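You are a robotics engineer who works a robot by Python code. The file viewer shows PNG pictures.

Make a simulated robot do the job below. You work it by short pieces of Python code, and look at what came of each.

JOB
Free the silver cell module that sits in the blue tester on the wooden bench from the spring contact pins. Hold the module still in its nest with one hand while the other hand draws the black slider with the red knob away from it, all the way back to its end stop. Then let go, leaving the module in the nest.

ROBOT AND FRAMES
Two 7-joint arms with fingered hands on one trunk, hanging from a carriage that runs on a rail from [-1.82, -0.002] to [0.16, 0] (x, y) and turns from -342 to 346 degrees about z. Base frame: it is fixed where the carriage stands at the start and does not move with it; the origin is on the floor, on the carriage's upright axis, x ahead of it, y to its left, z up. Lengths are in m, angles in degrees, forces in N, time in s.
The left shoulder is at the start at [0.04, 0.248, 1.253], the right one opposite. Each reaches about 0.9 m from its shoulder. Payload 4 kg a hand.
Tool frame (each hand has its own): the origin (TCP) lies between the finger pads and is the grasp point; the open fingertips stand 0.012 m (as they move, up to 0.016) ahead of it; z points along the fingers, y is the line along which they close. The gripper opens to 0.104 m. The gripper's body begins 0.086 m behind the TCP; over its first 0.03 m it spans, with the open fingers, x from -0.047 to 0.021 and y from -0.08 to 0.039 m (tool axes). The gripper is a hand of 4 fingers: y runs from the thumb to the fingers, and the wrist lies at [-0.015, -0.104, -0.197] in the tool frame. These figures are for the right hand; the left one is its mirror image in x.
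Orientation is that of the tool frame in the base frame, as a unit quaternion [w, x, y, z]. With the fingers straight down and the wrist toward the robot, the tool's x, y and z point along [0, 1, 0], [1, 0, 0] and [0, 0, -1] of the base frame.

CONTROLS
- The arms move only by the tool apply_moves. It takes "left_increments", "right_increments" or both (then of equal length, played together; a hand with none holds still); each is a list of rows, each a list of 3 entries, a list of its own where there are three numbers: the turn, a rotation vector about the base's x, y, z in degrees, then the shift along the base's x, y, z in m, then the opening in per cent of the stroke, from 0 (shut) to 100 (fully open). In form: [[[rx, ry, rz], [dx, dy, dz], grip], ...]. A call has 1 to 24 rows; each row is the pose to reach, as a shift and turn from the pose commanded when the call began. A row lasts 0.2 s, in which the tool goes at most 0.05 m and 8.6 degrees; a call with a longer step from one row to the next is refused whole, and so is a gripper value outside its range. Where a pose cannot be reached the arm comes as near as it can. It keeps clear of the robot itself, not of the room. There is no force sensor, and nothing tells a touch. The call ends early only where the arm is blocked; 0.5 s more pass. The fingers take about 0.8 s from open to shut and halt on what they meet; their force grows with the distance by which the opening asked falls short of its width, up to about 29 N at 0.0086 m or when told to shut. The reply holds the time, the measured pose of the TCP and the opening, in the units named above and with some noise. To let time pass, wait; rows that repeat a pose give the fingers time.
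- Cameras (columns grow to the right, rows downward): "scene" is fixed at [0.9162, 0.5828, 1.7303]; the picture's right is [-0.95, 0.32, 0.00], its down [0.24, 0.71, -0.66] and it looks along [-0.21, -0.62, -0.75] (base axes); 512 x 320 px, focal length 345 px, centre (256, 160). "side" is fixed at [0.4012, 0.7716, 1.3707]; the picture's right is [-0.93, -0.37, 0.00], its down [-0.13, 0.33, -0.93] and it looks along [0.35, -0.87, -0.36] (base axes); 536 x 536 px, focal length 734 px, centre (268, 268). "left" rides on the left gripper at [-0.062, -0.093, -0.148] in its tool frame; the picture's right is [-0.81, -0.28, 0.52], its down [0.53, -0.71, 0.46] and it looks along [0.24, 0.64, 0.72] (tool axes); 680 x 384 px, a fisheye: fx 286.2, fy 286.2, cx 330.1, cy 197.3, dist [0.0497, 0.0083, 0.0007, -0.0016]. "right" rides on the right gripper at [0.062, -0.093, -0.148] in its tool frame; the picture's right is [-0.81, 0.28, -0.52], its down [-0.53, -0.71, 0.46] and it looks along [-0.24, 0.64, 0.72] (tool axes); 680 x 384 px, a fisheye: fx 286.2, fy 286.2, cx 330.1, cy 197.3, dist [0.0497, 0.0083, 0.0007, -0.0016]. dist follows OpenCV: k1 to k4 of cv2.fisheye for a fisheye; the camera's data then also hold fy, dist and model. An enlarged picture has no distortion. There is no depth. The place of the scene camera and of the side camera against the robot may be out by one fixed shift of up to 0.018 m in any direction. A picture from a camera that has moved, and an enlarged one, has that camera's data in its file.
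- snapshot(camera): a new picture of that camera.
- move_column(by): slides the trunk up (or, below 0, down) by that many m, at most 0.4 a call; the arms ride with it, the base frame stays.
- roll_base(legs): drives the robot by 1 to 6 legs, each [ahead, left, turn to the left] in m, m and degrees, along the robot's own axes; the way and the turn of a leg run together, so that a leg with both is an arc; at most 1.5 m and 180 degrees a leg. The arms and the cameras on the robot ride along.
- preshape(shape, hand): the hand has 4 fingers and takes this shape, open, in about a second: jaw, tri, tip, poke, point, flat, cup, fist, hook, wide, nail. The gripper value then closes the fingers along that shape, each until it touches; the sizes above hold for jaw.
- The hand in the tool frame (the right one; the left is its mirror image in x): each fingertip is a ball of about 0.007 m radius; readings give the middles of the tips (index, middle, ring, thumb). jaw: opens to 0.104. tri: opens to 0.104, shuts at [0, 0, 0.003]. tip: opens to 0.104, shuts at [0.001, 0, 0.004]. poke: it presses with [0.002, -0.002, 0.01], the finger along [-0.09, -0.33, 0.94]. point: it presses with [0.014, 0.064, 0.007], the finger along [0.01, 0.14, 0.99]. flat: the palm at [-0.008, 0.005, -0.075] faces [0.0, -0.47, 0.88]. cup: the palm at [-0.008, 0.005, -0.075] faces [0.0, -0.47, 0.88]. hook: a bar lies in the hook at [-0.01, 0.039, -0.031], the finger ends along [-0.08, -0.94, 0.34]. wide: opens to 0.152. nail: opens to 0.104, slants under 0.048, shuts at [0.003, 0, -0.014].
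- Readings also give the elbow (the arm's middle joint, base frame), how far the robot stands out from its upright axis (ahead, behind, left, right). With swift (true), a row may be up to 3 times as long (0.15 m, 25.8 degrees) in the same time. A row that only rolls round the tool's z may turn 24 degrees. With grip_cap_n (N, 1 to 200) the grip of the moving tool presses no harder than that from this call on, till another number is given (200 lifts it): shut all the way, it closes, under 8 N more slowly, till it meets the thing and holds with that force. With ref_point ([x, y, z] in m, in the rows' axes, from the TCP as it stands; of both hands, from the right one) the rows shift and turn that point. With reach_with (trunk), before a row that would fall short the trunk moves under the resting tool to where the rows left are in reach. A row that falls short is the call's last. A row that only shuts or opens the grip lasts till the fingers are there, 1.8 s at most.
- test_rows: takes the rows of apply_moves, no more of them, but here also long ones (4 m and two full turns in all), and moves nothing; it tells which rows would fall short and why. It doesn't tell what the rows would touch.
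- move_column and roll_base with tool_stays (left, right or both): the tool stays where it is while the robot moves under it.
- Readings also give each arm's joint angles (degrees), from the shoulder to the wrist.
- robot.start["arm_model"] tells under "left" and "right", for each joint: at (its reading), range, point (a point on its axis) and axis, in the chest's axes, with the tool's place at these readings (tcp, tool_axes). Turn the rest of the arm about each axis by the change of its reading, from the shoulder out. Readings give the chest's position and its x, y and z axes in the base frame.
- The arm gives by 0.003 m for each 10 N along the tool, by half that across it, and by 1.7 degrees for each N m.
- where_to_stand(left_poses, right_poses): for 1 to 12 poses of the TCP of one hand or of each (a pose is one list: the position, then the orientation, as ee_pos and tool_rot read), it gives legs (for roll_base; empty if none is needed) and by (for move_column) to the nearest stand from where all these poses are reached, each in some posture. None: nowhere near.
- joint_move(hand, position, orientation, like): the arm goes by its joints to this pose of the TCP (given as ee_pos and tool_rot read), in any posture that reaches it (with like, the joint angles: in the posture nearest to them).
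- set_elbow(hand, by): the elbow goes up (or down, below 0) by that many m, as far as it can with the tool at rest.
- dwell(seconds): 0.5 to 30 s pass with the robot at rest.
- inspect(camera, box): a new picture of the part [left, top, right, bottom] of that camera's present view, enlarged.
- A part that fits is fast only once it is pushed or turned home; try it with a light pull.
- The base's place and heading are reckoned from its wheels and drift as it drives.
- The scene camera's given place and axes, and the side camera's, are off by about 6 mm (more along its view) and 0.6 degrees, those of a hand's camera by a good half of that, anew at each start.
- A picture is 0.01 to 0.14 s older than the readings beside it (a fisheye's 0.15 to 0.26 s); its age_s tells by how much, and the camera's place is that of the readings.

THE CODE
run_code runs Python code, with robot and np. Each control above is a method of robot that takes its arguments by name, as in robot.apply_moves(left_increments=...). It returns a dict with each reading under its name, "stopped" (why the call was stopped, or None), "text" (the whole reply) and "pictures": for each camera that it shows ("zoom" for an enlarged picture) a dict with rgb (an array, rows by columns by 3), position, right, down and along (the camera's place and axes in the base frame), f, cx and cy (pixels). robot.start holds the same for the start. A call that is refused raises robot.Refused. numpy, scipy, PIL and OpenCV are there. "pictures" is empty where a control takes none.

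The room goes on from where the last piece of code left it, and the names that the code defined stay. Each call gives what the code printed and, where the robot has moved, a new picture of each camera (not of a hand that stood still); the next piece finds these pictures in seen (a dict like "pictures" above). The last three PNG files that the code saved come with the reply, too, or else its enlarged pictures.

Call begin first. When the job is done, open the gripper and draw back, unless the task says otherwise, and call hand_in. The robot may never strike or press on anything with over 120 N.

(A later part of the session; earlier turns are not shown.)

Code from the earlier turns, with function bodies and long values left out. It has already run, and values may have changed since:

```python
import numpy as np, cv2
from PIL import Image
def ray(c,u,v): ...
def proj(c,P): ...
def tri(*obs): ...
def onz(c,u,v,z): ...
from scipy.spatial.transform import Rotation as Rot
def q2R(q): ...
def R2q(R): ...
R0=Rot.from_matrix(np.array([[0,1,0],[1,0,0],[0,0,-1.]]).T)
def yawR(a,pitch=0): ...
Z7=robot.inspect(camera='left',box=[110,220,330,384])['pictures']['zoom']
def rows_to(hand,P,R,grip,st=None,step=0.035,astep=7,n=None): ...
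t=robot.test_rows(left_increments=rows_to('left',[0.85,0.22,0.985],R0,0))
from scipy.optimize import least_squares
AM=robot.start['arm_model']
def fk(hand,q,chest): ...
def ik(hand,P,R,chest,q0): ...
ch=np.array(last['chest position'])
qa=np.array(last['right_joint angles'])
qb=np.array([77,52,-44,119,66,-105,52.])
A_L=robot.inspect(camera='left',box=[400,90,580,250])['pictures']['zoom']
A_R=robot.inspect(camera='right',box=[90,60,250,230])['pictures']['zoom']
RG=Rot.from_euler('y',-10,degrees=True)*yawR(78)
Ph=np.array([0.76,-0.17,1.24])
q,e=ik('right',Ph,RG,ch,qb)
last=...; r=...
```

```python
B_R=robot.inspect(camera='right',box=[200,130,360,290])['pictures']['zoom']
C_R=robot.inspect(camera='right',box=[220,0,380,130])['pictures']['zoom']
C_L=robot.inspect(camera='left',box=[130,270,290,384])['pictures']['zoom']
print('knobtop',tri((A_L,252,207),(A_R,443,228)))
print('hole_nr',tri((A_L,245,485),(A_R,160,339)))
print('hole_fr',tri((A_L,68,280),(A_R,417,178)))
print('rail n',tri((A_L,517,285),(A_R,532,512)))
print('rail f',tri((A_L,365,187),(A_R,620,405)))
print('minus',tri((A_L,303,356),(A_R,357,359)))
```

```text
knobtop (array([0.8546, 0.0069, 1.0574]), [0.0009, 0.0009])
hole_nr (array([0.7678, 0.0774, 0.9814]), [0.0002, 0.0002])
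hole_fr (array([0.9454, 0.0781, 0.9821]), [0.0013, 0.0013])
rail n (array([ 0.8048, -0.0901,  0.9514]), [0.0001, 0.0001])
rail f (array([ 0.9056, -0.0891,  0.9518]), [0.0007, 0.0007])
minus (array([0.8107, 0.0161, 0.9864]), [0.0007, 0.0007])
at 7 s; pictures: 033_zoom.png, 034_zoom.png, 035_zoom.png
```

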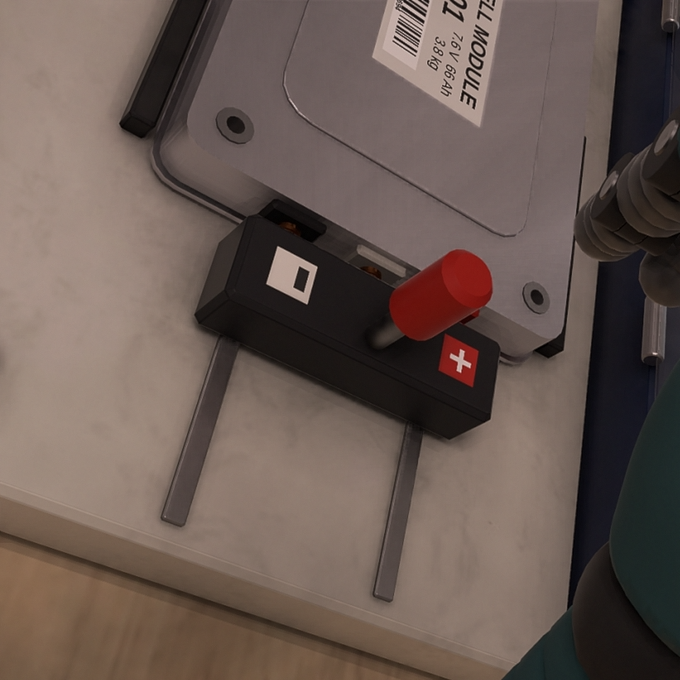

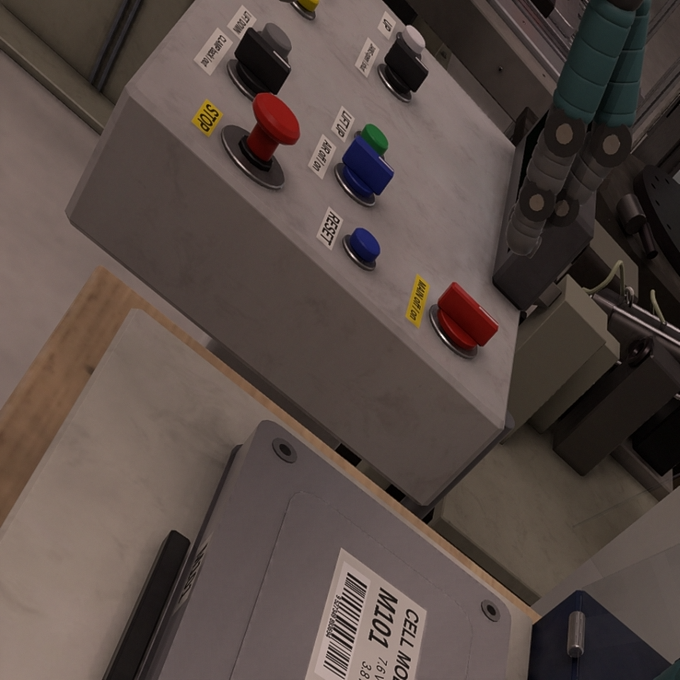

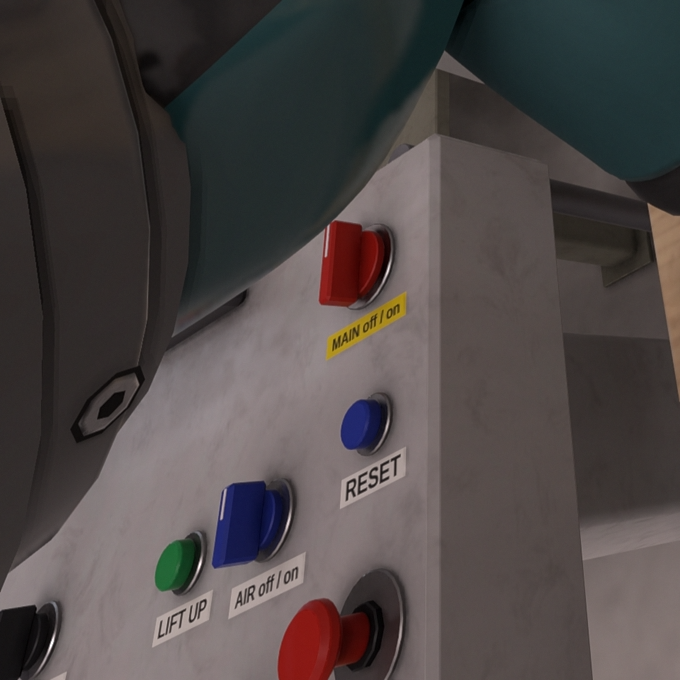

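```python
print('stop',tri((C_R,277,118),(C_L,305,645)))
print('reset',tri((C_R,366,243),(C_L,355,424)))
print('corner',tri((C_R,503,430),(C_L,436,136)))
print('near corner',tri((C_R,130,88),(Z7,408,495)))
print('knobtop',tri((A_L,252,207),(A_R,443,228),(B_R,467,277)))
print('hole_nr',tri((A_L,245,485),(A_R,160,339),(B_R,235,125)))
print('hole_fr',tri((A_L,68,280),(A_R,417,178),(B_R,536,297)))
print('hole nl, fl',onz(C_R,285,450,0.982),onz(C_R,490,610,0.982))
print('slider corners', [onz(B_R,u,v,0.9865) for u,v in [(247,217),(226,296),(490,420),(500,345)]])
r=robot.apply_moves(left_increments=[[[0,0,0],[0,0,0],0]]); print(r['text']); last=r
```

```text
stop (array([0.6696, 0.7218, 0.9703]), [0.0025, 0.0025])
reset (array([0.7783, 0.7259, 0.9442]), [0.0018, 0.0018])
corner (array([0.9657, 0.675 , 0.9251]), [0.0002, 0.0002])
near corner (array([0.573 , 0.6698, 0.9293]), [0.0008, 0.0008])
knobtop (array([0.851 , 0.0075, 1.0602]), [0.0021, 0.0021, 0.0024])
hole_nr (array([0.7647, 0.0773, 0.986 ]), [0.0016, 0.0026, 0.0026])
hole_fr (array([0.9397, 0.0781, 0.9871]), [0.0025, 0.0029, 0.0027])
hole nl, fl [0.7623 0.3358 0.982 ] [0.9386 0.3367 0.982 ]
slider corners [array([0.7806, 0.0375, 0.9865]), array([ 0.7827, -0.0027,  0.9865]), array([9.209e-01, 2.000e-04, 9.865e-01]), array([0.92  , 0.0417, 0.9865])]
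clock: 11.4
left_ee_pos: [0.6993, 0.2115, 1.2212]
left_tool_rot: [0.0, 0.706, 0.708, -0.001]
left_gripper_width: 0.0
left_shape: jaw
left_fingertips: [[-0.0062, 0.0024, 0.0041], [0.0106, 0.0023, 0.0028], [0.0272, 0.0044, 0.0003], [0.0001, -0.0056, 0.0031]]
left_joint angles: [63.7, 33.8, -28.7, 111.2, 45.8, -114.4, 39.0]
left_elbow: [0.4549, 0.4159, 1.1553]
right_ee_pos: [0.7598, -0.1687, 1.2401]
right_tool_rot: [0.089, 0.105, 0.99, 0.008]
right_gripper_width: 0.1036
right_shape: jaw
right_fingertips: [[0.0054, 0.0589, 0.003], [-0.0109, 0.0596, 0.0041], [-0.0274, 0.0586, 0.0006], [0.0012, -0.0595, 0.002]]
right_joint angles: [88.7, 41.2, -59.3, 81.2, 101.2, -82.8, -39.4]
right_elbow: [0.4541, -0.4435, 1.264]
left joints allow a turn about the tool's z of: [150.0, -140.0]
trunk travel left (down, up): [-0.375, 0.388]
robot x, y, heading: [0.1566, -0.0011, 0.3]
stands out: [0.654, 0.094, 0.497, 0.523]
chest position: [0.1549, 0.0003, 1.2533]
chest axes: [[1.0, 0.0012, 0.0], [-0.0012, 1.0, 0.0], [0.0, 0.0, 1.0]]
at 11 s; pictures: scene, left, side
```

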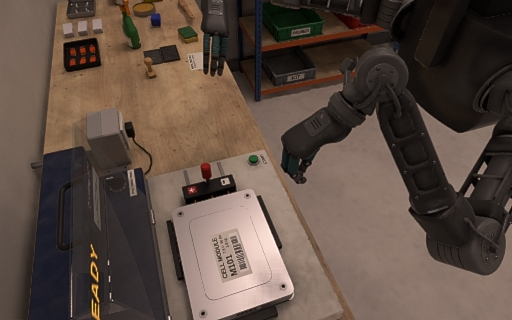

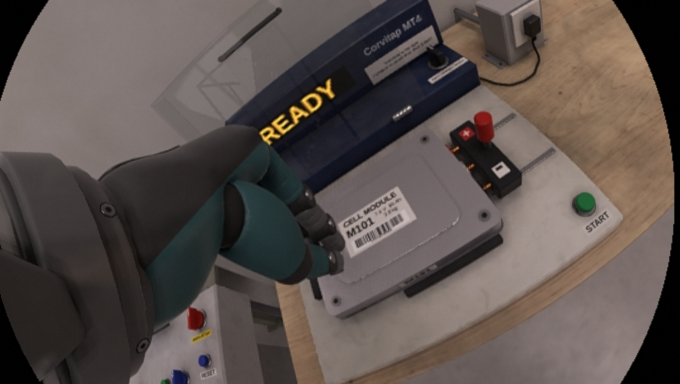

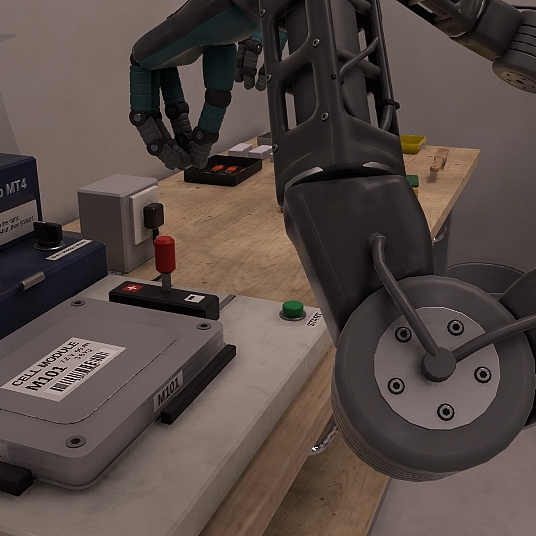

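```python
def both(lp,lR,lg,rp,rR,rg,n):
    L=rows_to('left',lp,lR,lg,n=n);Rr=rows_to('right',rp,rR,rg,n=n)
    return L,Rr
L,Rr=both([0.85,0.225,1.22],R0,0,[0.83,-0.06,1.2],RG,80,6)
print(robot.test_rows(left_increments=L,right_increments=Rr)['text'])
r=robot.apply_moves(left_increments=L,right_increments=Rr); last=r; print(r['stopped'])
L,Rr=both([0.85,0.225,1.035],R0,0,[0.838,0.008,1.11],RG,80,8)
print(robot.test_rows(left_increments=L,right_increments=Rr)['text'])
r=robot.apply_moves(left_increments=L,right_increments=Rr); last=r; print(r['text'])
```

```text
every row is in reach
left fingertips at the last pose, as now bent (base frame): [[0.852, 0.22, 1.216], [0.851, 0.237, 1.217], [0.853, 0.253, 1.22], [0.844, 0.226, 1.217]]
right fingertips at the last pose, as now bent (base frame): [[0.837, -0.003, 1.198], [0.853, -0.006, 1.2], [0.869, -0.009, 1.207], [0.819, -0.119, 1.196]]
None
every row is in reach
left fingertips at the last pose, as now bent (base frame): [[0.853, 0.217, 1.031], [0.85, 0.232, 1.032], [0.853, 0.251, 1.035], [0.849, 0.224, 1.034]]
right fingertips at the last pose, as now bent (base frame): [[0.843, 0.057, 1.107], [0.859, 0.054, 1.11], [0.874, 0.05, 1.117], [0.828, -0.04, 1.105]]
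clock: 15.2
left_ee_pos: [0.8508, 0.2238, 1.0356]
left_tool_rot: [0.003, 0.707, 0.707, 0.001]
left_gripper_width: 0.0
left_shape: jaw
left_fingertips: [[-0.007, 0.0039, 0.0041], [0.0078, 0.0012, 0.0023], [0.0272, 0.0044, 0.0003], [0.0011, 0.0, 0.0011]]
left_joint angles: [60.1, 33.0, -46.9, 81.9, 39.8, -77.7, 32.9]
left_elbow: [0.4512, 0.4069, 1.1293]
right_ee_pos: [0.8376, 0.0082, 1.1093]
right_tool_rot: [0.086, 0.1, 0.991, 0.007]
right_gripper_width: 0.0849
right_shape: jaw
right_fingertips: [[0.0068, 0.0493, 0.004], [-0.0112, 0.0489, 0.004], [-0.0276, 0.0488, 0.0], [0.0001, -0.0489, 0.0027]]
right_joint angles: [82.8, 13.3, -66.1, 57.0, 89.3, -68.4, -42.9]
right_elbow: [0.514, -0.2941, 1.2244]
left joints allow a turn about the tool's z of: [90.0, -100.0]
right joints allow a turn about the tool's z of: [150.0, -30.0]
trunk travel left (down, up): [-0.375, 0.388]
robot x, y, heading: [0.1566, -0.0011, 0.3]
stands out: [0.741, 0.094, 0.49, 0.378]
chest position: [0.1561, 0.0001, 1.2528]
chest axes: [[1.0, 0.0012, -0.0001], [-0.0012, 1.0, 0.0], [0.0001, 0.0, 1.0]]
at 15 s; pictures: scene, right, left, side
```

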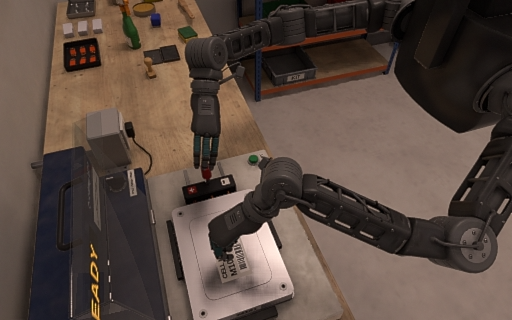

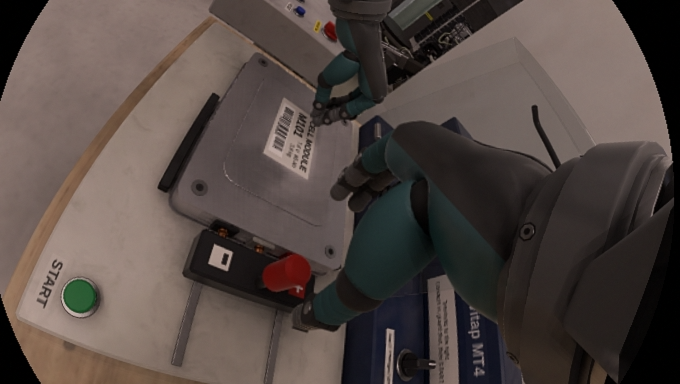

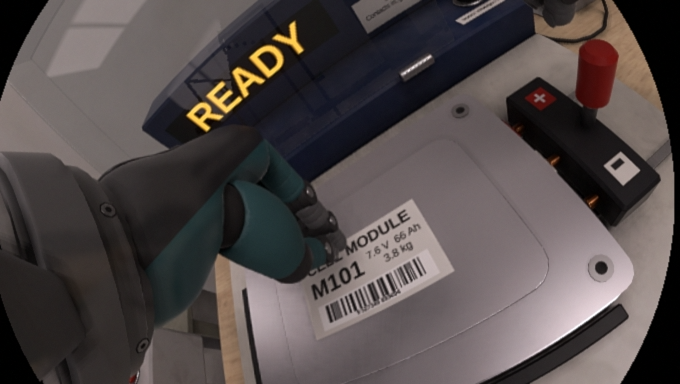

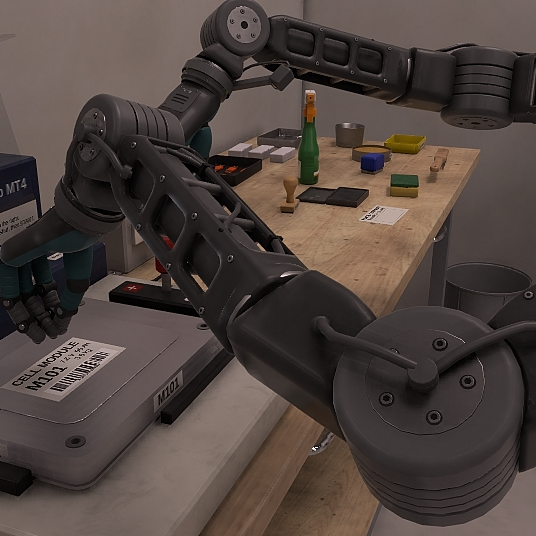

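```python
r=robot.apply_moves(left_increments=[[[0,0,0],[0,0,0],20]]); 
r=robot.apply_moves(left_increments=[[[0,0,0],[0,0,0],3]]); last=r; print(r['left_fingertips'],r['left_gripper_width'])
D_L=robot.inspect(camera='left',box=[430,30,670,290])['pictures']['zoom']
D_R=robot.inspect(camera='right',box=[160,160,360,380])['pictures']['zoom']
S0=robot.inspect(camera='scene',box=[160,140,310,320])['pictures']['zoom']
```

```text
[[-0.0053, 0.0079, 0.0039], [0.011, 0.0078, 0.0034], [0.027, 0.0093, -0.0003], [-0.0013, -0.0094, 0.0029]] 0.0035
at 18 s; pictures: scene, left, side, 045_zoom.png, 046_zoom.png, 047_zoom.png
```

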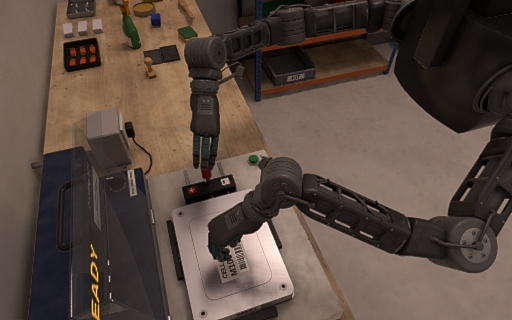

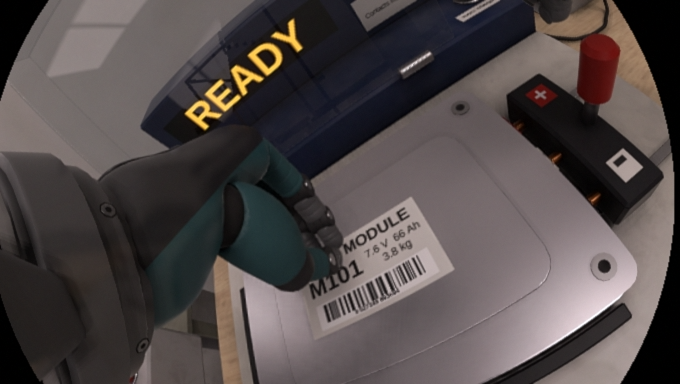

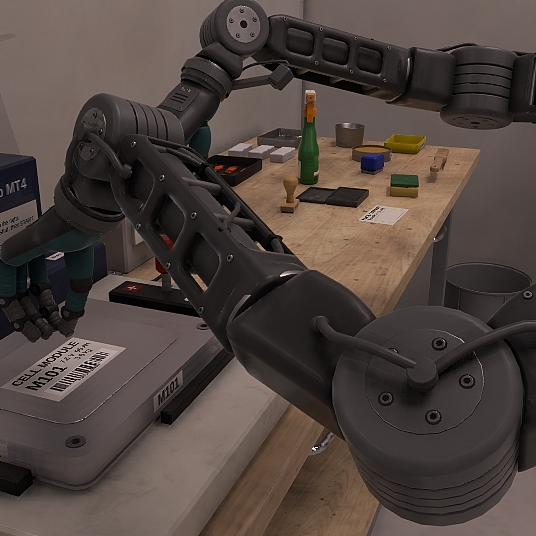

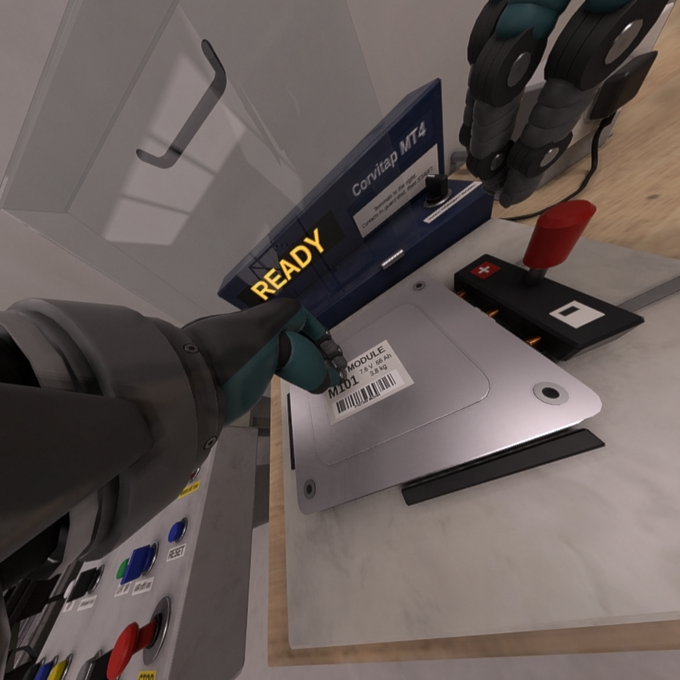

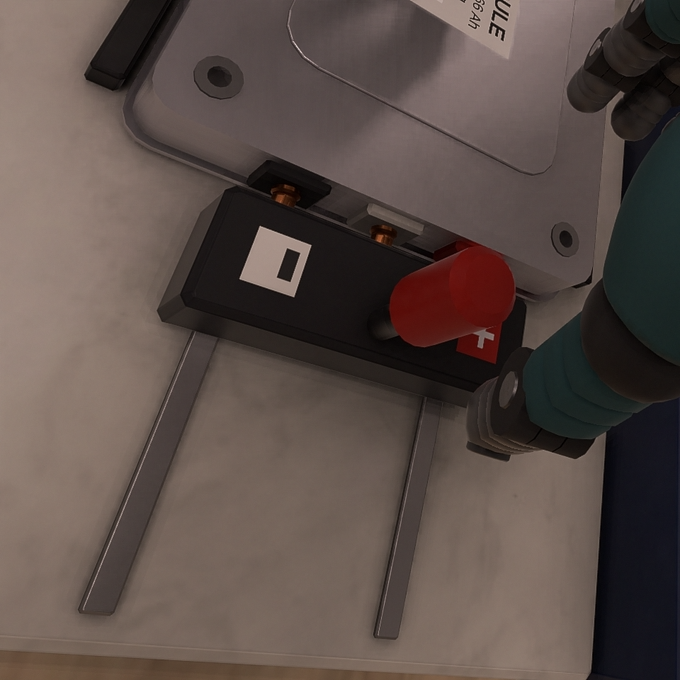

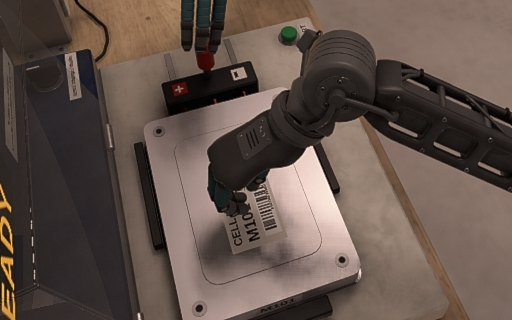

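```python
print('knobtop',tri((D_L,568,209),(D_R,482,287)))
print('stem base',tri((D_L,535,277),(D_R,384,324)))
print('hole_nr',tri((D_L,551,393),(D_R,218,77)))
print('hole_fr',tri((D_L,419,286),(D_R,565,239)))
print('minus',tri((D_L,575,314),(D_R,276,261)))
print('rail ends',onz(D_R,97,613,0.9515),onz(D_R,386,637,0.9515))
print(last['left_ee_pos'],last['left_tool_rot'])
r=robot.apply_moves(left_increments=[[[0,0,0],[0,0,-0.015],3],[[0,0,0],[0,0,-0.028],3],[[0,0,0],[0,0,-0.034],3]]); last=r
print(r['left_ee_pos'],r['left_tool_rot'],r['left_fingertips'],r['stopped'])
E=robot.inspect(camera='side',box=[0,280,120,400])
```

```text
knobtop (array([0.8516, 0.0089, 1.0594]), [0.0017, 0.0017])
stem base (array([0.8518, 0.0088, 0.995 ]), [0.0011, 0.0011])
hole_nr (array([0.7637, 0.0793, 0.9839]), [0.0, 0.0])
hole_fr (array([0.9395, 0.0805, 0.9846]), [0.0001, 0.0001])
minus (array([0.8071, 0.0193, 0.9887]), [0.0002, 0.0002])
rail ends [ 0.8037 -0.0858  0.9515] [ 0.9035 -0.085   0.9515]
[0.8508, 0.2238, 1.0358] [0.003, 0.707, 0.707, 0.001]
[0.8508, 0.2239, 1.0024] [0.003, 0.707, 0.707, 0.001] [[-0.0059, 0.0088, 0.0039], [0.0108, 0.0083, 0.0036], [0.027, 0.0093, -0.0003], [-0.0013, -0.0094, 0.0029]] None
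at 19 s; pictures: scene, left, side, 050_zoom.png
```

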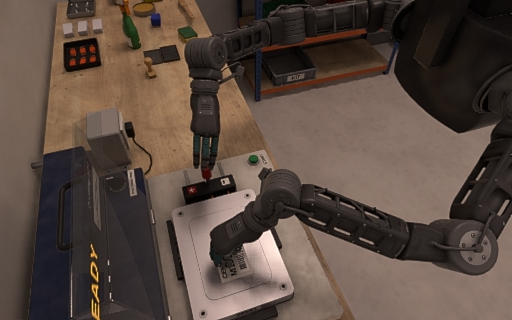

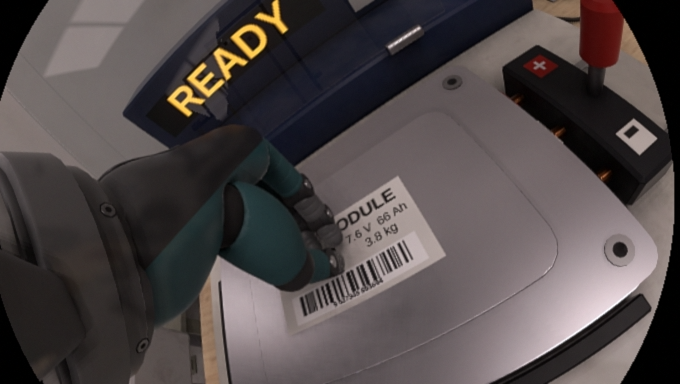

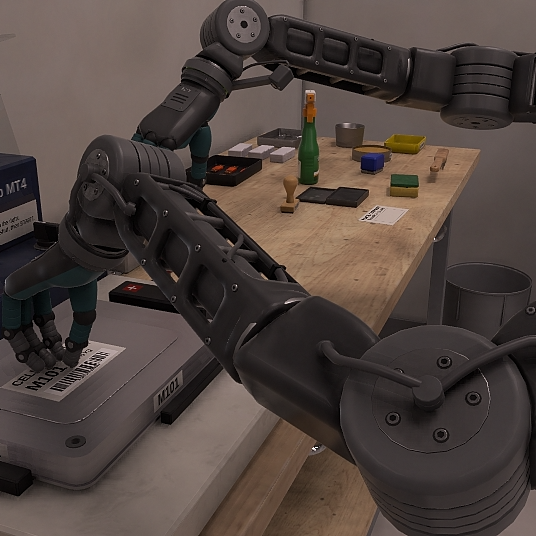

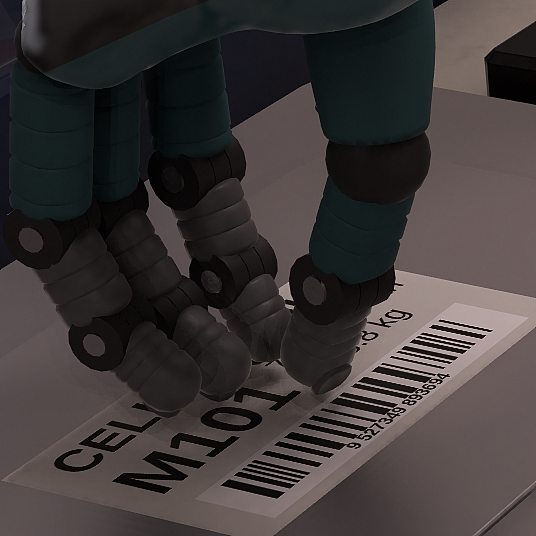

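```python
r=robot.apply_moves(left_increments=[[[0,0,0],[0,0,0.004],3],[[0,0,0],[0,0,0.004],60],[[0,0,0],[0,0,0.004],60],[[0,0,0],[0,0,0.004],60]]); last=r
LG=60
zc=r['left_ee_pos'][2]; print(zc,r['left_fingertips'])
for i in range(9):
    dz=-0.004 if i==0 else -0.002
    r=robot.apply_moves(left_increments=[[[0,0,0],[0,0,dz],LG]]); zc+=dz; last=r
    print(round(zc,4),r['left_ee_pos'],'lag',round(r['left_ee_pos'][2]-zc,4),r['left_tool_rot'],r['left_fingertips'],r['stopped'])
    if r['left_ee_pos'][2]-zc>0.003 or r['stopped']: break
E=robot.inspect(camera='side',box=[0,280,130,410])
```

```text
1.0048 [[-0.0065, 0.0379, 0.0043], [0.0105, 0.0395, 0.0038], [0.0282, 0.0383, -0.0001], [-0.0007, -0.0397, 0.0027]]
1.0008 [0.8485, 0.2238, 1.0017] lag 0.0009 [0.003, 0.707, 0.707, 0.001] [[-0.0065, 0.0379, 0.0043], [0.0105, 0.0395, 0.0038], [0.0282, 0.0383, -0.0001], [-0.0007, -0.0397, 0.0027]] None
0.9988 [0.8498, 0.2236, 0.9996] lag 0.0008 [0.003, 0.707, 0.707, 0.001] [[-0.0065, 0.0379, 0.0043], [0.0105, 0.0395, 0.0038], [0.0282, 0.0383, -0.0001], [-0.0007, -0.0397, 0.0027]] None
0.9968 [0.85, 0.2249, 0.9972] lag 0.0004 [0.003, 0.707, 0.707, 0.001] [[-0.0065, 0.0379, 0.0043], [0.0105, 0.0395, 0.0038], [0.0282, 0.0383, -0.0001], [-0.0007, -0.0397, 0.0027]] None
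0.9948 [0.85, 0.224, 0.9967] lag 0.0019 [0.004, 0.707, 0.708, 0.004] [[-0.0065, 0.0379, 0.0043], [0.011, 0.038, 0.0037], [0.0282, 0.0383, -0.0001], [-0.0007, -0.0397, 0.0027]] None
0.9928 [0.8501, 0.2238, 0.9963] lag 0.0035 [0.004, 0.707, 0.708, 0.004] [[-0.0065, 0.0379, 0.0043], [0.011, 0.038, 0.0037], [0.0282, 0.0383, -0.0001], [-0.0007, -0.0397, 0.0027]] None
at 23 s; pictures: scene, left, side, 058_zoom.png
```

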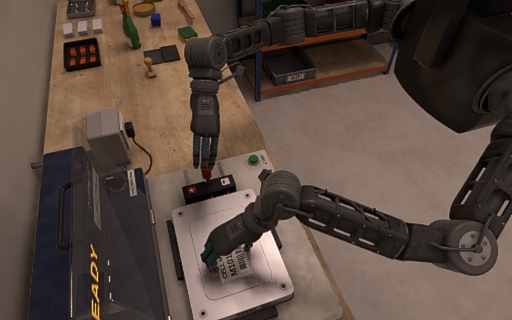

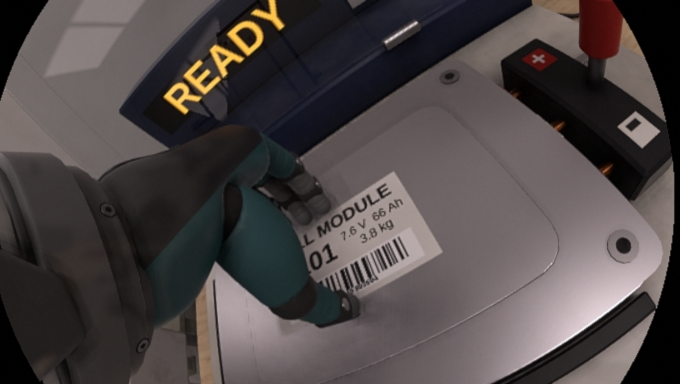

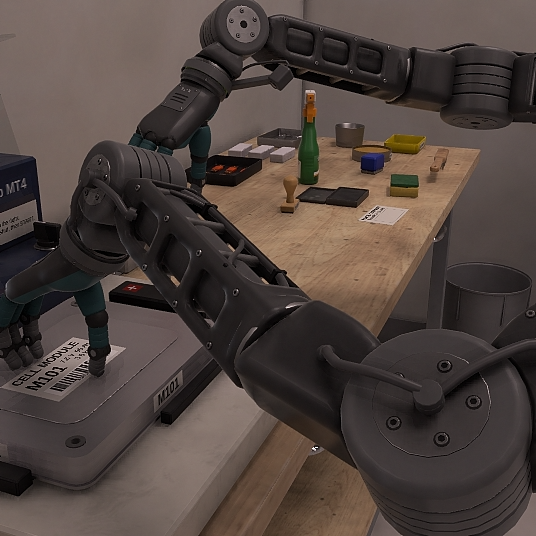

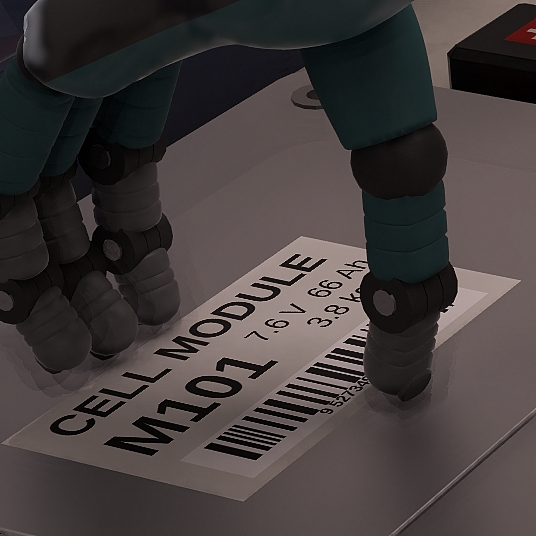

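```python
for i in range(4):
    dz=-0.002
    r=robot.apply_moves(left_increments=[[[0,0,0],[0,0,dz],LG]]); zc+=dz; last=r
    print(round(zc,4),r['left_ee_pos'],'lag',round(r['left_ee_pos'][2]-zc,4),r['left_tool_rot'],r['left_fingertips'],r['stopped'])
    if r['left_ee_pos'][2]-zc>0.0095 or r['stopped']: break
E=robot.inspect(camera='side',box=[0,280,130,410])
```

```text
0.9908 [0.8505, 0.224, 0.9965] lag 0.0057 [0.003, 0.707, 0.707, 0.0] [[-0.0065, 0.0379, 0.0043], [0.011, 0.038, 0.0037], [0.0282, 0.0383, -0.0001], [-0.0007, -0.0397, 0.0027]] None
0.9888 [0.8504, 0.2239, 0.9966] lag 0.0078 [0.003, 0.707, 0.707, -0.001] [[-0.0062, 0.0341, 0.005], [0.0105, 0.0351, 0.004], [0.0282, 0.0383, -0.0001], [0.0003, -0.037, 0.0029]] None
0.9868 [0.8517, 0.2239, 0.9968] lag 0.01 [0.004, 0.707, 0.707, -0.001] [[-0.0055, 0.0359, 0.004], [0.0116, 0.0361, 0.0035], [0.0282, 0.0383, -0.0001], [0.0006, -0.0385, 0.0028]] None
at 25 s; pictures: scene, side, 063_zoom.png
```

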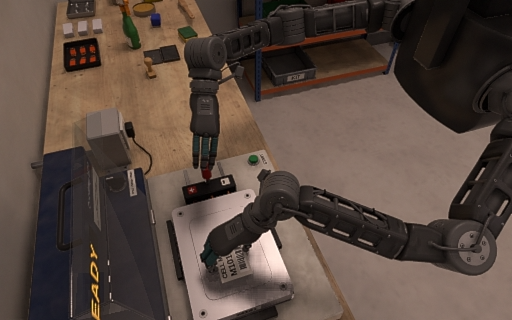

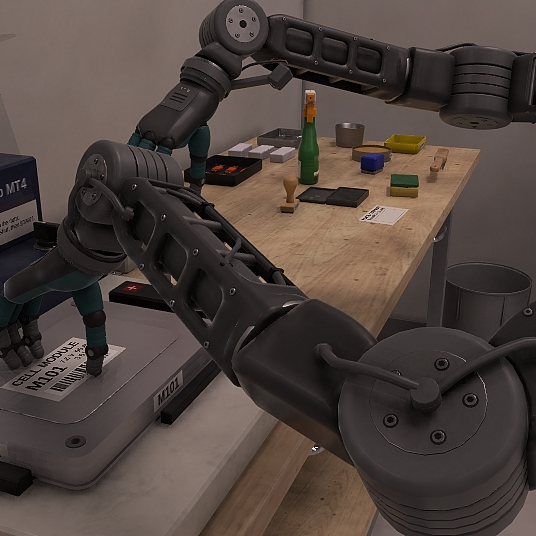

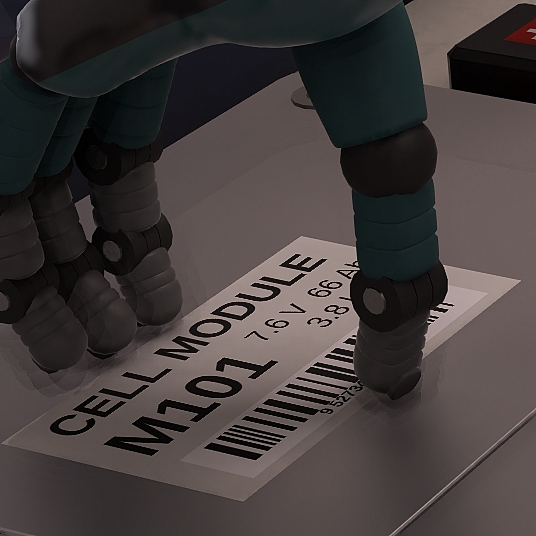

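```python
S1=robot.inspect(camera='side',box=[30,400,130,500])['pictures']['zoom']
S1b=robot.inspect(camera='scene',box=[160,160,310,320])['pictures']['zoom']
K=np.array([0.8517,0.0088,1.034])
PG=K-RG.apply([-0.0025,0,0.0035]); print(PG)
rows=rows_to('right',PG,RG,60,n=6)
r=robot.apply_moves(right_increments=rows); last=r; print(r['text'])
G=robot.inspect(camera='right',box=[240,140,420,340])['pictures']['zoom']
G2=robot.inspect(camera='scene',box=[170,130,250,210])['pictures']['zoom']
```

```text
[0.84868401 0.00931978 1.03702219]
clock: 27.0
left_ee_pos: [0.8518, 0.2237, 0.9966]
left_tool_rot: [0.006, 0.707, 0.707, 0.001]
left_gripper_width: 0.0602
left_shape: jaw
left_fingertips: [[-0.0062, 0.0369, 0.0041], [0.011, 0.0379, 0.0036], [0.0282, 0.0383, -0.0001], [0.0006, -0.0385, 0.0028]]
left_joint angles: [57.4, 33.4, -48.9, 81.0, 38.9, -73.2, 34.0]
left_elbow: [0.4447, 0.4076, 1.1157]
right_ee_pos: [0.8467, 0.0094, 1.0384]
right_tool_rot: [0.089, 0.106, 0.99, 0.01]
right_gripper_width: 0.0608
right_shape: jaw
right_fingertips: [[0.0063, 0.0375, 0.0045], [-0.0105, 0.0382, 0.004], [-0.0275, 0.0391, -0.0002], [-0.0007, -0.0387, 0.003]]
right_joint angles: [78.0, 13.0, -69.9, 55.2, 89.7, -61.6, -46.2]
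right_elbow: [0.516, -0.2914, 1.1964]
right joints allow a turn about the tool's z of: [150.0, -20.0]
trunk travel left (down, up): [-0.375, 0.388]
robot x, y, heading: [0.1566, -0.0011, 0.3]
stands out: [0.767, 0.094, 0.491, 0.374]
chest position: [0.1567, -0.0001, 1.2528]
chest axes: [[1.0, 0.0012, 0.001], [-0.0012, 1.0, 0.0003], [-0.001, -0.0003, 1.0]]
at 27 s; pictures: scene, right, side, 066_zoom.png, 068_zoom.png, 069_zoom.png
```

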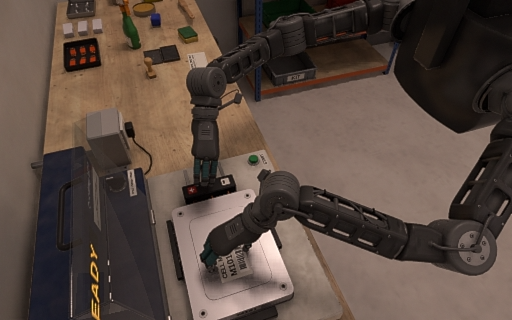

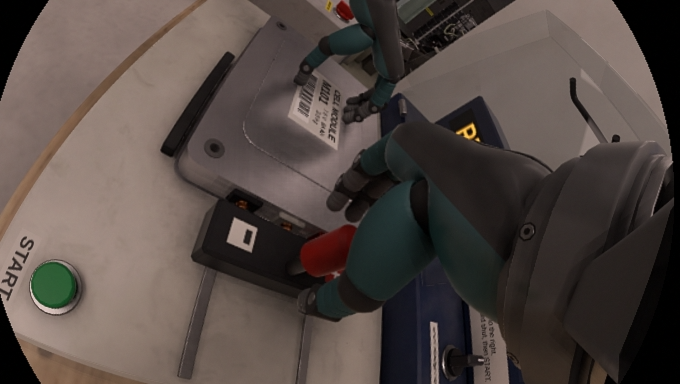

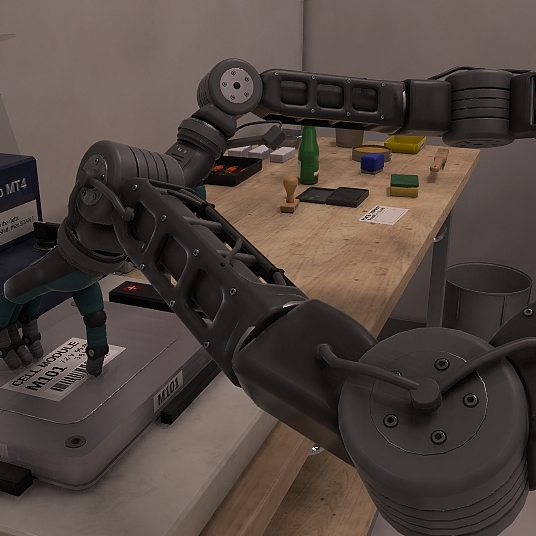

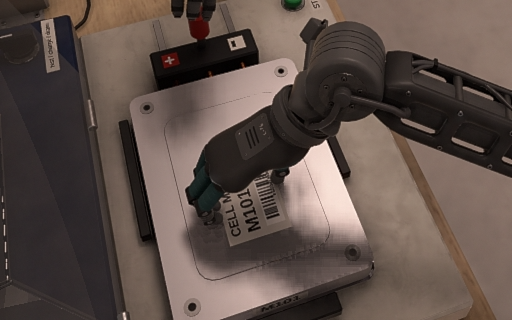

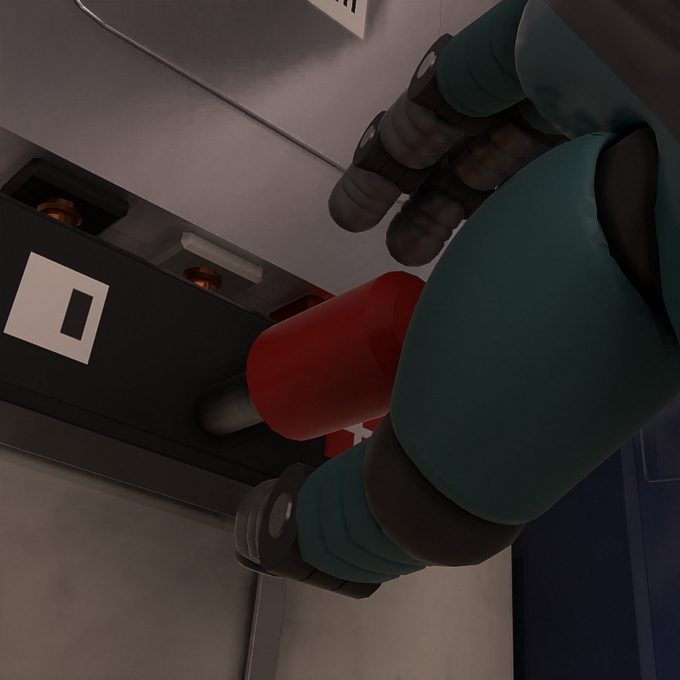

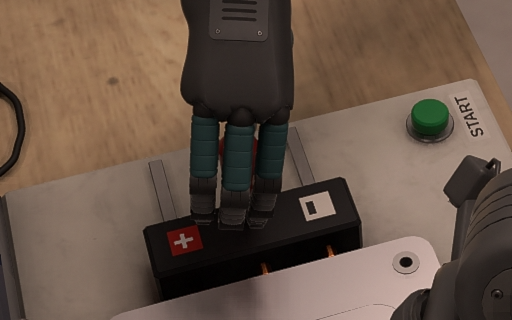

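```python
from PIL import ImageDraw
def tipsW(r,h): return [np.array(r[h+'_ee_pos'])+q2R(r[h+'_tool_rot']).apply(t) for t in r[h+'_fingertips']]
def over(c,name,pts,lines=()):
    im=Image.fromarray(c['rgb']).convert('RGB');d=ImageDraw.Draw(im)
    for P in pts:
        u,v=proj(c,P);d.ellipse([u-2,v-2,u+2,v+2],outline=(0,255,255))
    for ln in lines:
        d.line([tuple(proj(c,P)) for P in ln],fill=(255,255,0))
    im.save(name)
circ=lambda x,y,z,rad=0.013:[[x+rad*np.cos(a),y+rad*np.sin(a),z] for a in np.linspace(0,2*np.pi,25)]
GL=robot.inspect(camera='left',box=[520,0,660,140])['pictures']['zoom']
ls=[circ(0.8517,0.0088,1.056),circ(0.8517,0.0088,1.018),circ(0.8517,0.0088,0.989,0.006)]
over(G,'g.png',tipsW(last,'right'),ls);over(G2,'g2.png',tipsW(last,'right'),ls);over(GL,'gl.png',tipsW(last,'right'),ls)
print(q2R(last['right_tool_rot']).inv().apply(K-np.array(last['right_ee_pos'])))
```

```text
[-0.00416885  0.00028453  0.00522108]
at 27 s; pictures: g.png, g2.png, gl.png
```

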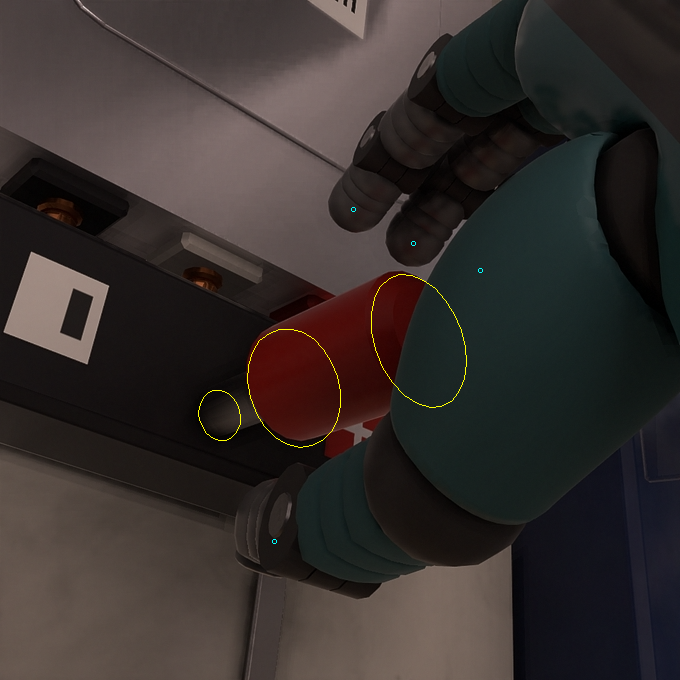

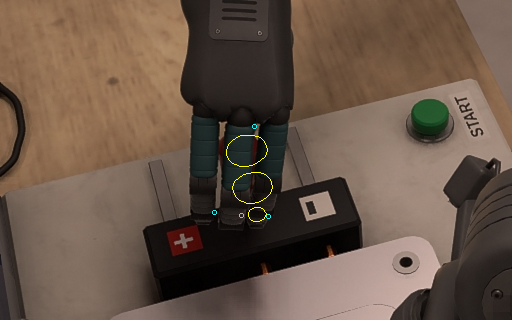

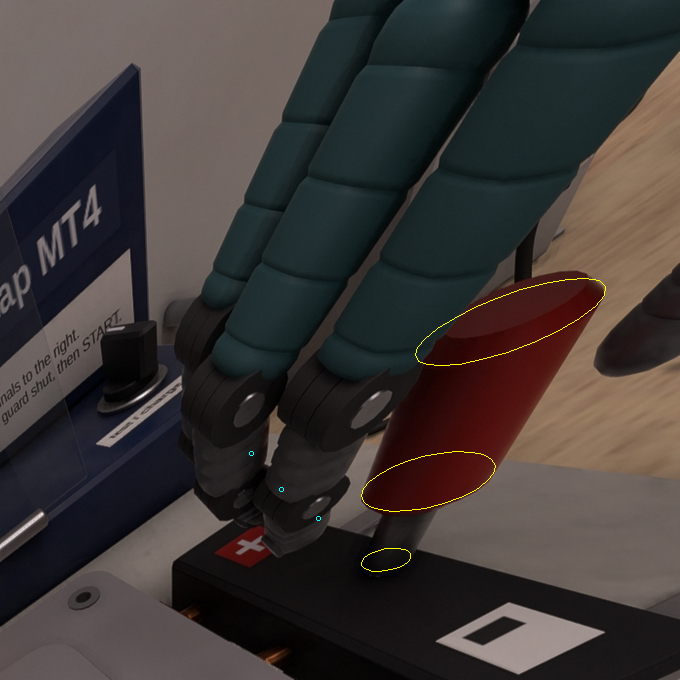

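```python
r=robot.apply_moves(right_increments=[[[0,0,0],[0.0022,-0.0003,-0.0008],60]]); last=r
print(r['right_ee_pos'],q2R(last['right_tool_rot']).inv().apply(K-np.array(last['right_ee_pos'])))
r=robot.apply_moves(right_increments=[[[0,0,0],[0,0,0],g] for g in (45,35,28,22,15,0,0)]); last=r
print(r['text'])
G=robot.inspect(camera='right',box=[220,130,420,330])['pictures']['zoom']
GL=robot.inspect(camera='left',box=[520,0,670,200])['pictures']['zoom']
```

```text
[0.8506, 0.0098, 1.036] [-0.00092709 -0.00082295  0.00216177]
clock: 30.3
left_ee_pos: [0.8516, 0.2234, 0.9966]
left_tool_rot: [0.006, 0.706, 0.708, 0.001]
left_gripper_width: 0.0604
left_shape: jaw
left_fingertips: [[-0.0062, 0.0369, 0.0041], [0.011, 0.0379, 0.0036], [0.0282, 0.0383, -0.0001], [0.001, -0.0389, 0.0025]]
left_joint angles: [57.4, 33.4, -48.9, 81.0, 38.8, -73.3, 34.1]
left_elbow: [0.4447, 0.4076, 1.1157]
right_ee_pos: [0.8493, 0.0066, 1.0356]
right_tool_rot: [0.087, 0.106, 0.991, 0.007]
right_gripper_width: 0.0209
right_shape: jaw
right_fingertips: [[0.0064, 0.0165, 0.0023], [-0.0112, 0.0157, 0.0026], [-0.0269, 0.0157, 0.0005], [0.0014, -0.0161, 0.0026]]
right_joint angles: [78.0, 12.8, -69.8, 54.3, 89.9, -61.8, -46.8]
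right_elbow: [0.5112, -0.2934, 1.1969]
right joints allow a turn about the tool's z of: [150.0, -20.0]
trunk travel left (down, up): [-0.375, 0.388]
robot x, y, heading: [0.1566, -0.0011, 0.3]
stands out: [0.767, 0.094, 0.49, 0.373]
chest position: [0.1564, -0.0007, 1.2528]
chest axes: [[1.0, 0.0011, 0.0007], [-0.0011, 1.0, -0.0002], [-0.0007, 0.0002, 1.0]]
at 30 s; pictures: scene, right, side, 074_zoom.png, 075_zoom.png
```

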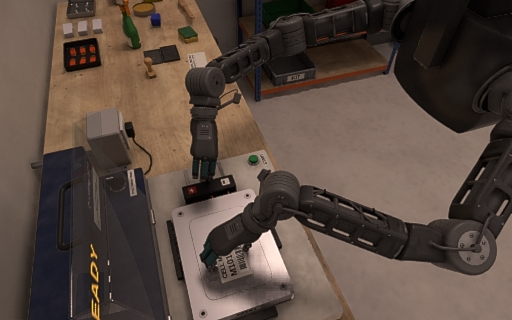

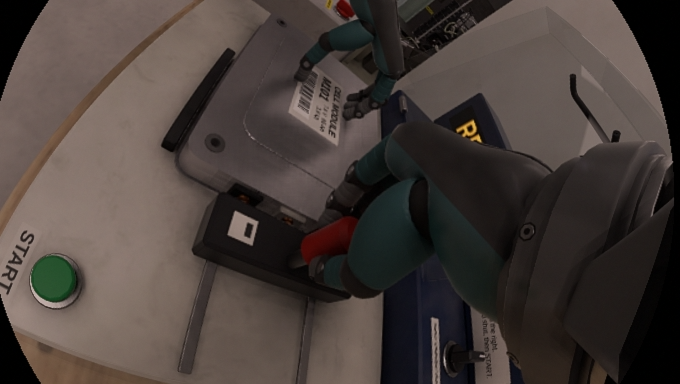

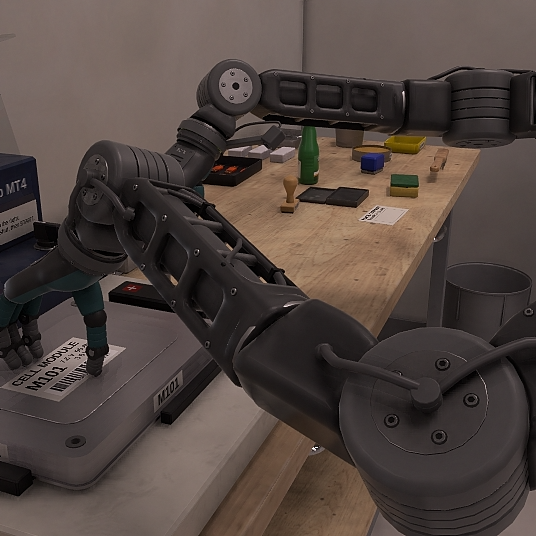

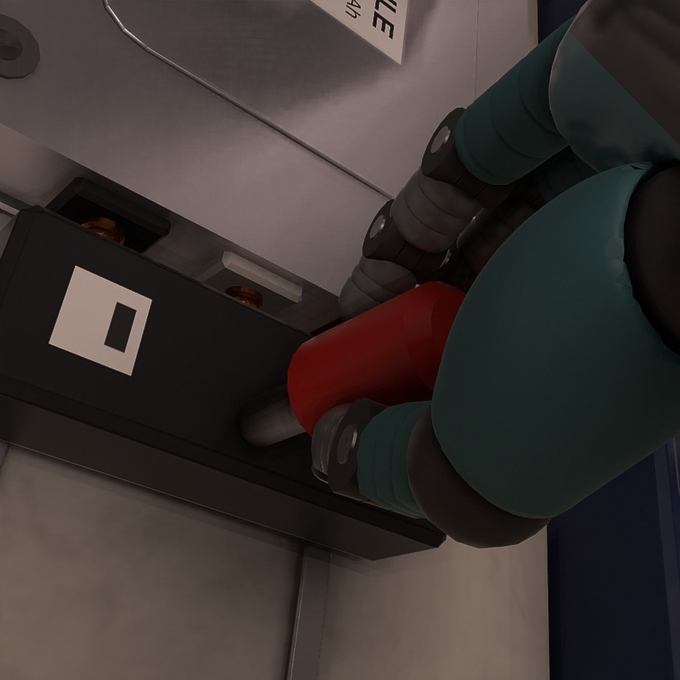

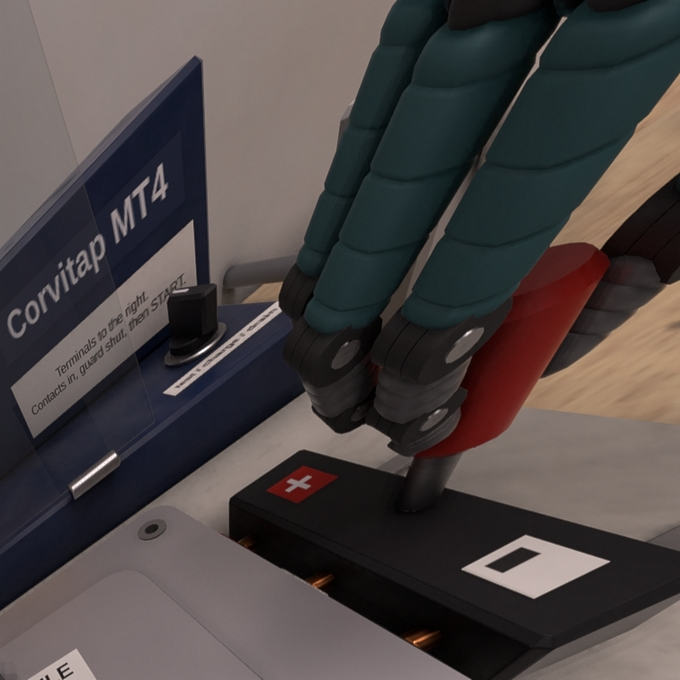

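```python
def gray(c): return cv2.cvtColor(c['rgb'],cv2.COLOR_RGB2GRAY).astype(np.float32)
def match(ref,cur,u,v,h=50):
    T=gray(ref)[v-h:v+h,u-h:u+h]; m=cv2.matchTemplate(gray(cur),T,cv2.TM_CCOEFF_NORMED)
    _,s,_,(x,y)=cv2.minMaxLoc(m); return x+h,y+h,s
hu,hv=int((75.5-30)*5.36),int((442-400)*5.36)
def modshift():
    c=robot.inspect(camera='side',box=[30,400,130,500])['pictures']['zoom']
    u,v,s=match(S1,c,hu,hv,70)
    return ((onz(c,u,v,0.995)-onz(S1,hu,hv,0.995))[:2]*1000).round(1),round(s,2)
print(modshift())
y0=last['right_ee_pos'][1]; yc=y0
def pull(d,n=1):
    global yc,last
    r=robot.apply_moves(right_increments=[[[0,0,0],[0,-d*(i+1)/n,0],0] for i in range(n)]); yc-=d; last=r
    print('cmd',round(yc,4),'R',r['right_ee_pos'],'lag',round(r['right_ee_pos'][1]-yc,4),r['right_tool_rot'],r['right_gripper_width'],[t[1] for t in r['right_fingertips']],'L',r['left_ee_pos'],'mod',modshift(),r['stopped'])
    return r
for i in range(4):
    r=pull(0.002)
    if r['stopped'] or np.abs(modshift()[0]).max()>1.2: break
GL=robot.inspect(camera='left',box=[520,0,670,200])['pictures']['zoom']
Image.fromarray(GL['rgb']).save('gl.png')
```

```text
(array([0., 0.]), 1.0)
cmd 0.0046 R [0.8492, 0.0065, 1.0357] lag 0.0019 [0.087, 0.106, 0.991, 0.007] 0.0204 [0.0165, 0.0157, 0.0157, -0.0157] L [0.8516, 0.2234, 0.9966] mod (array([0., 0.]), 1.0) None
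cmd 0.0026 R [0.849, 0.0052, 1.0353] lag 0.0026 [0.088, 0.104, 0.991, 0.009] 0.0198 [0.0181, 0.0174, 0.0157, -0.0148] L [0.8516, 0.2235, 0.9966] mod (array([0., 0.]), 1.0) None
cmd 0.0006 R [0.8475, 0.005, 1.0367] lag 0.0044 [0.087, 0.103, 0.991, 0.011] 0.0197 [0.0183, 0.0174, 0.0157, -0.0146] L [0.8515, 0.2236, 0.9966] mod (array([0., 0.]), 1.0) None
cmd -0.0014 R [0.8484, 0.0033, 1.0357] lag 0.0047 [0.088, 0.103, 0.991, 0.012] 0.0199 [0.0177, 0.0174, 0.0157, -0.0135] L [0.8517, 0.2237, 0.9966] mod (array([0., 0.]), 1.0) None
at 33 s; pictures: scene, side, gl.png
```

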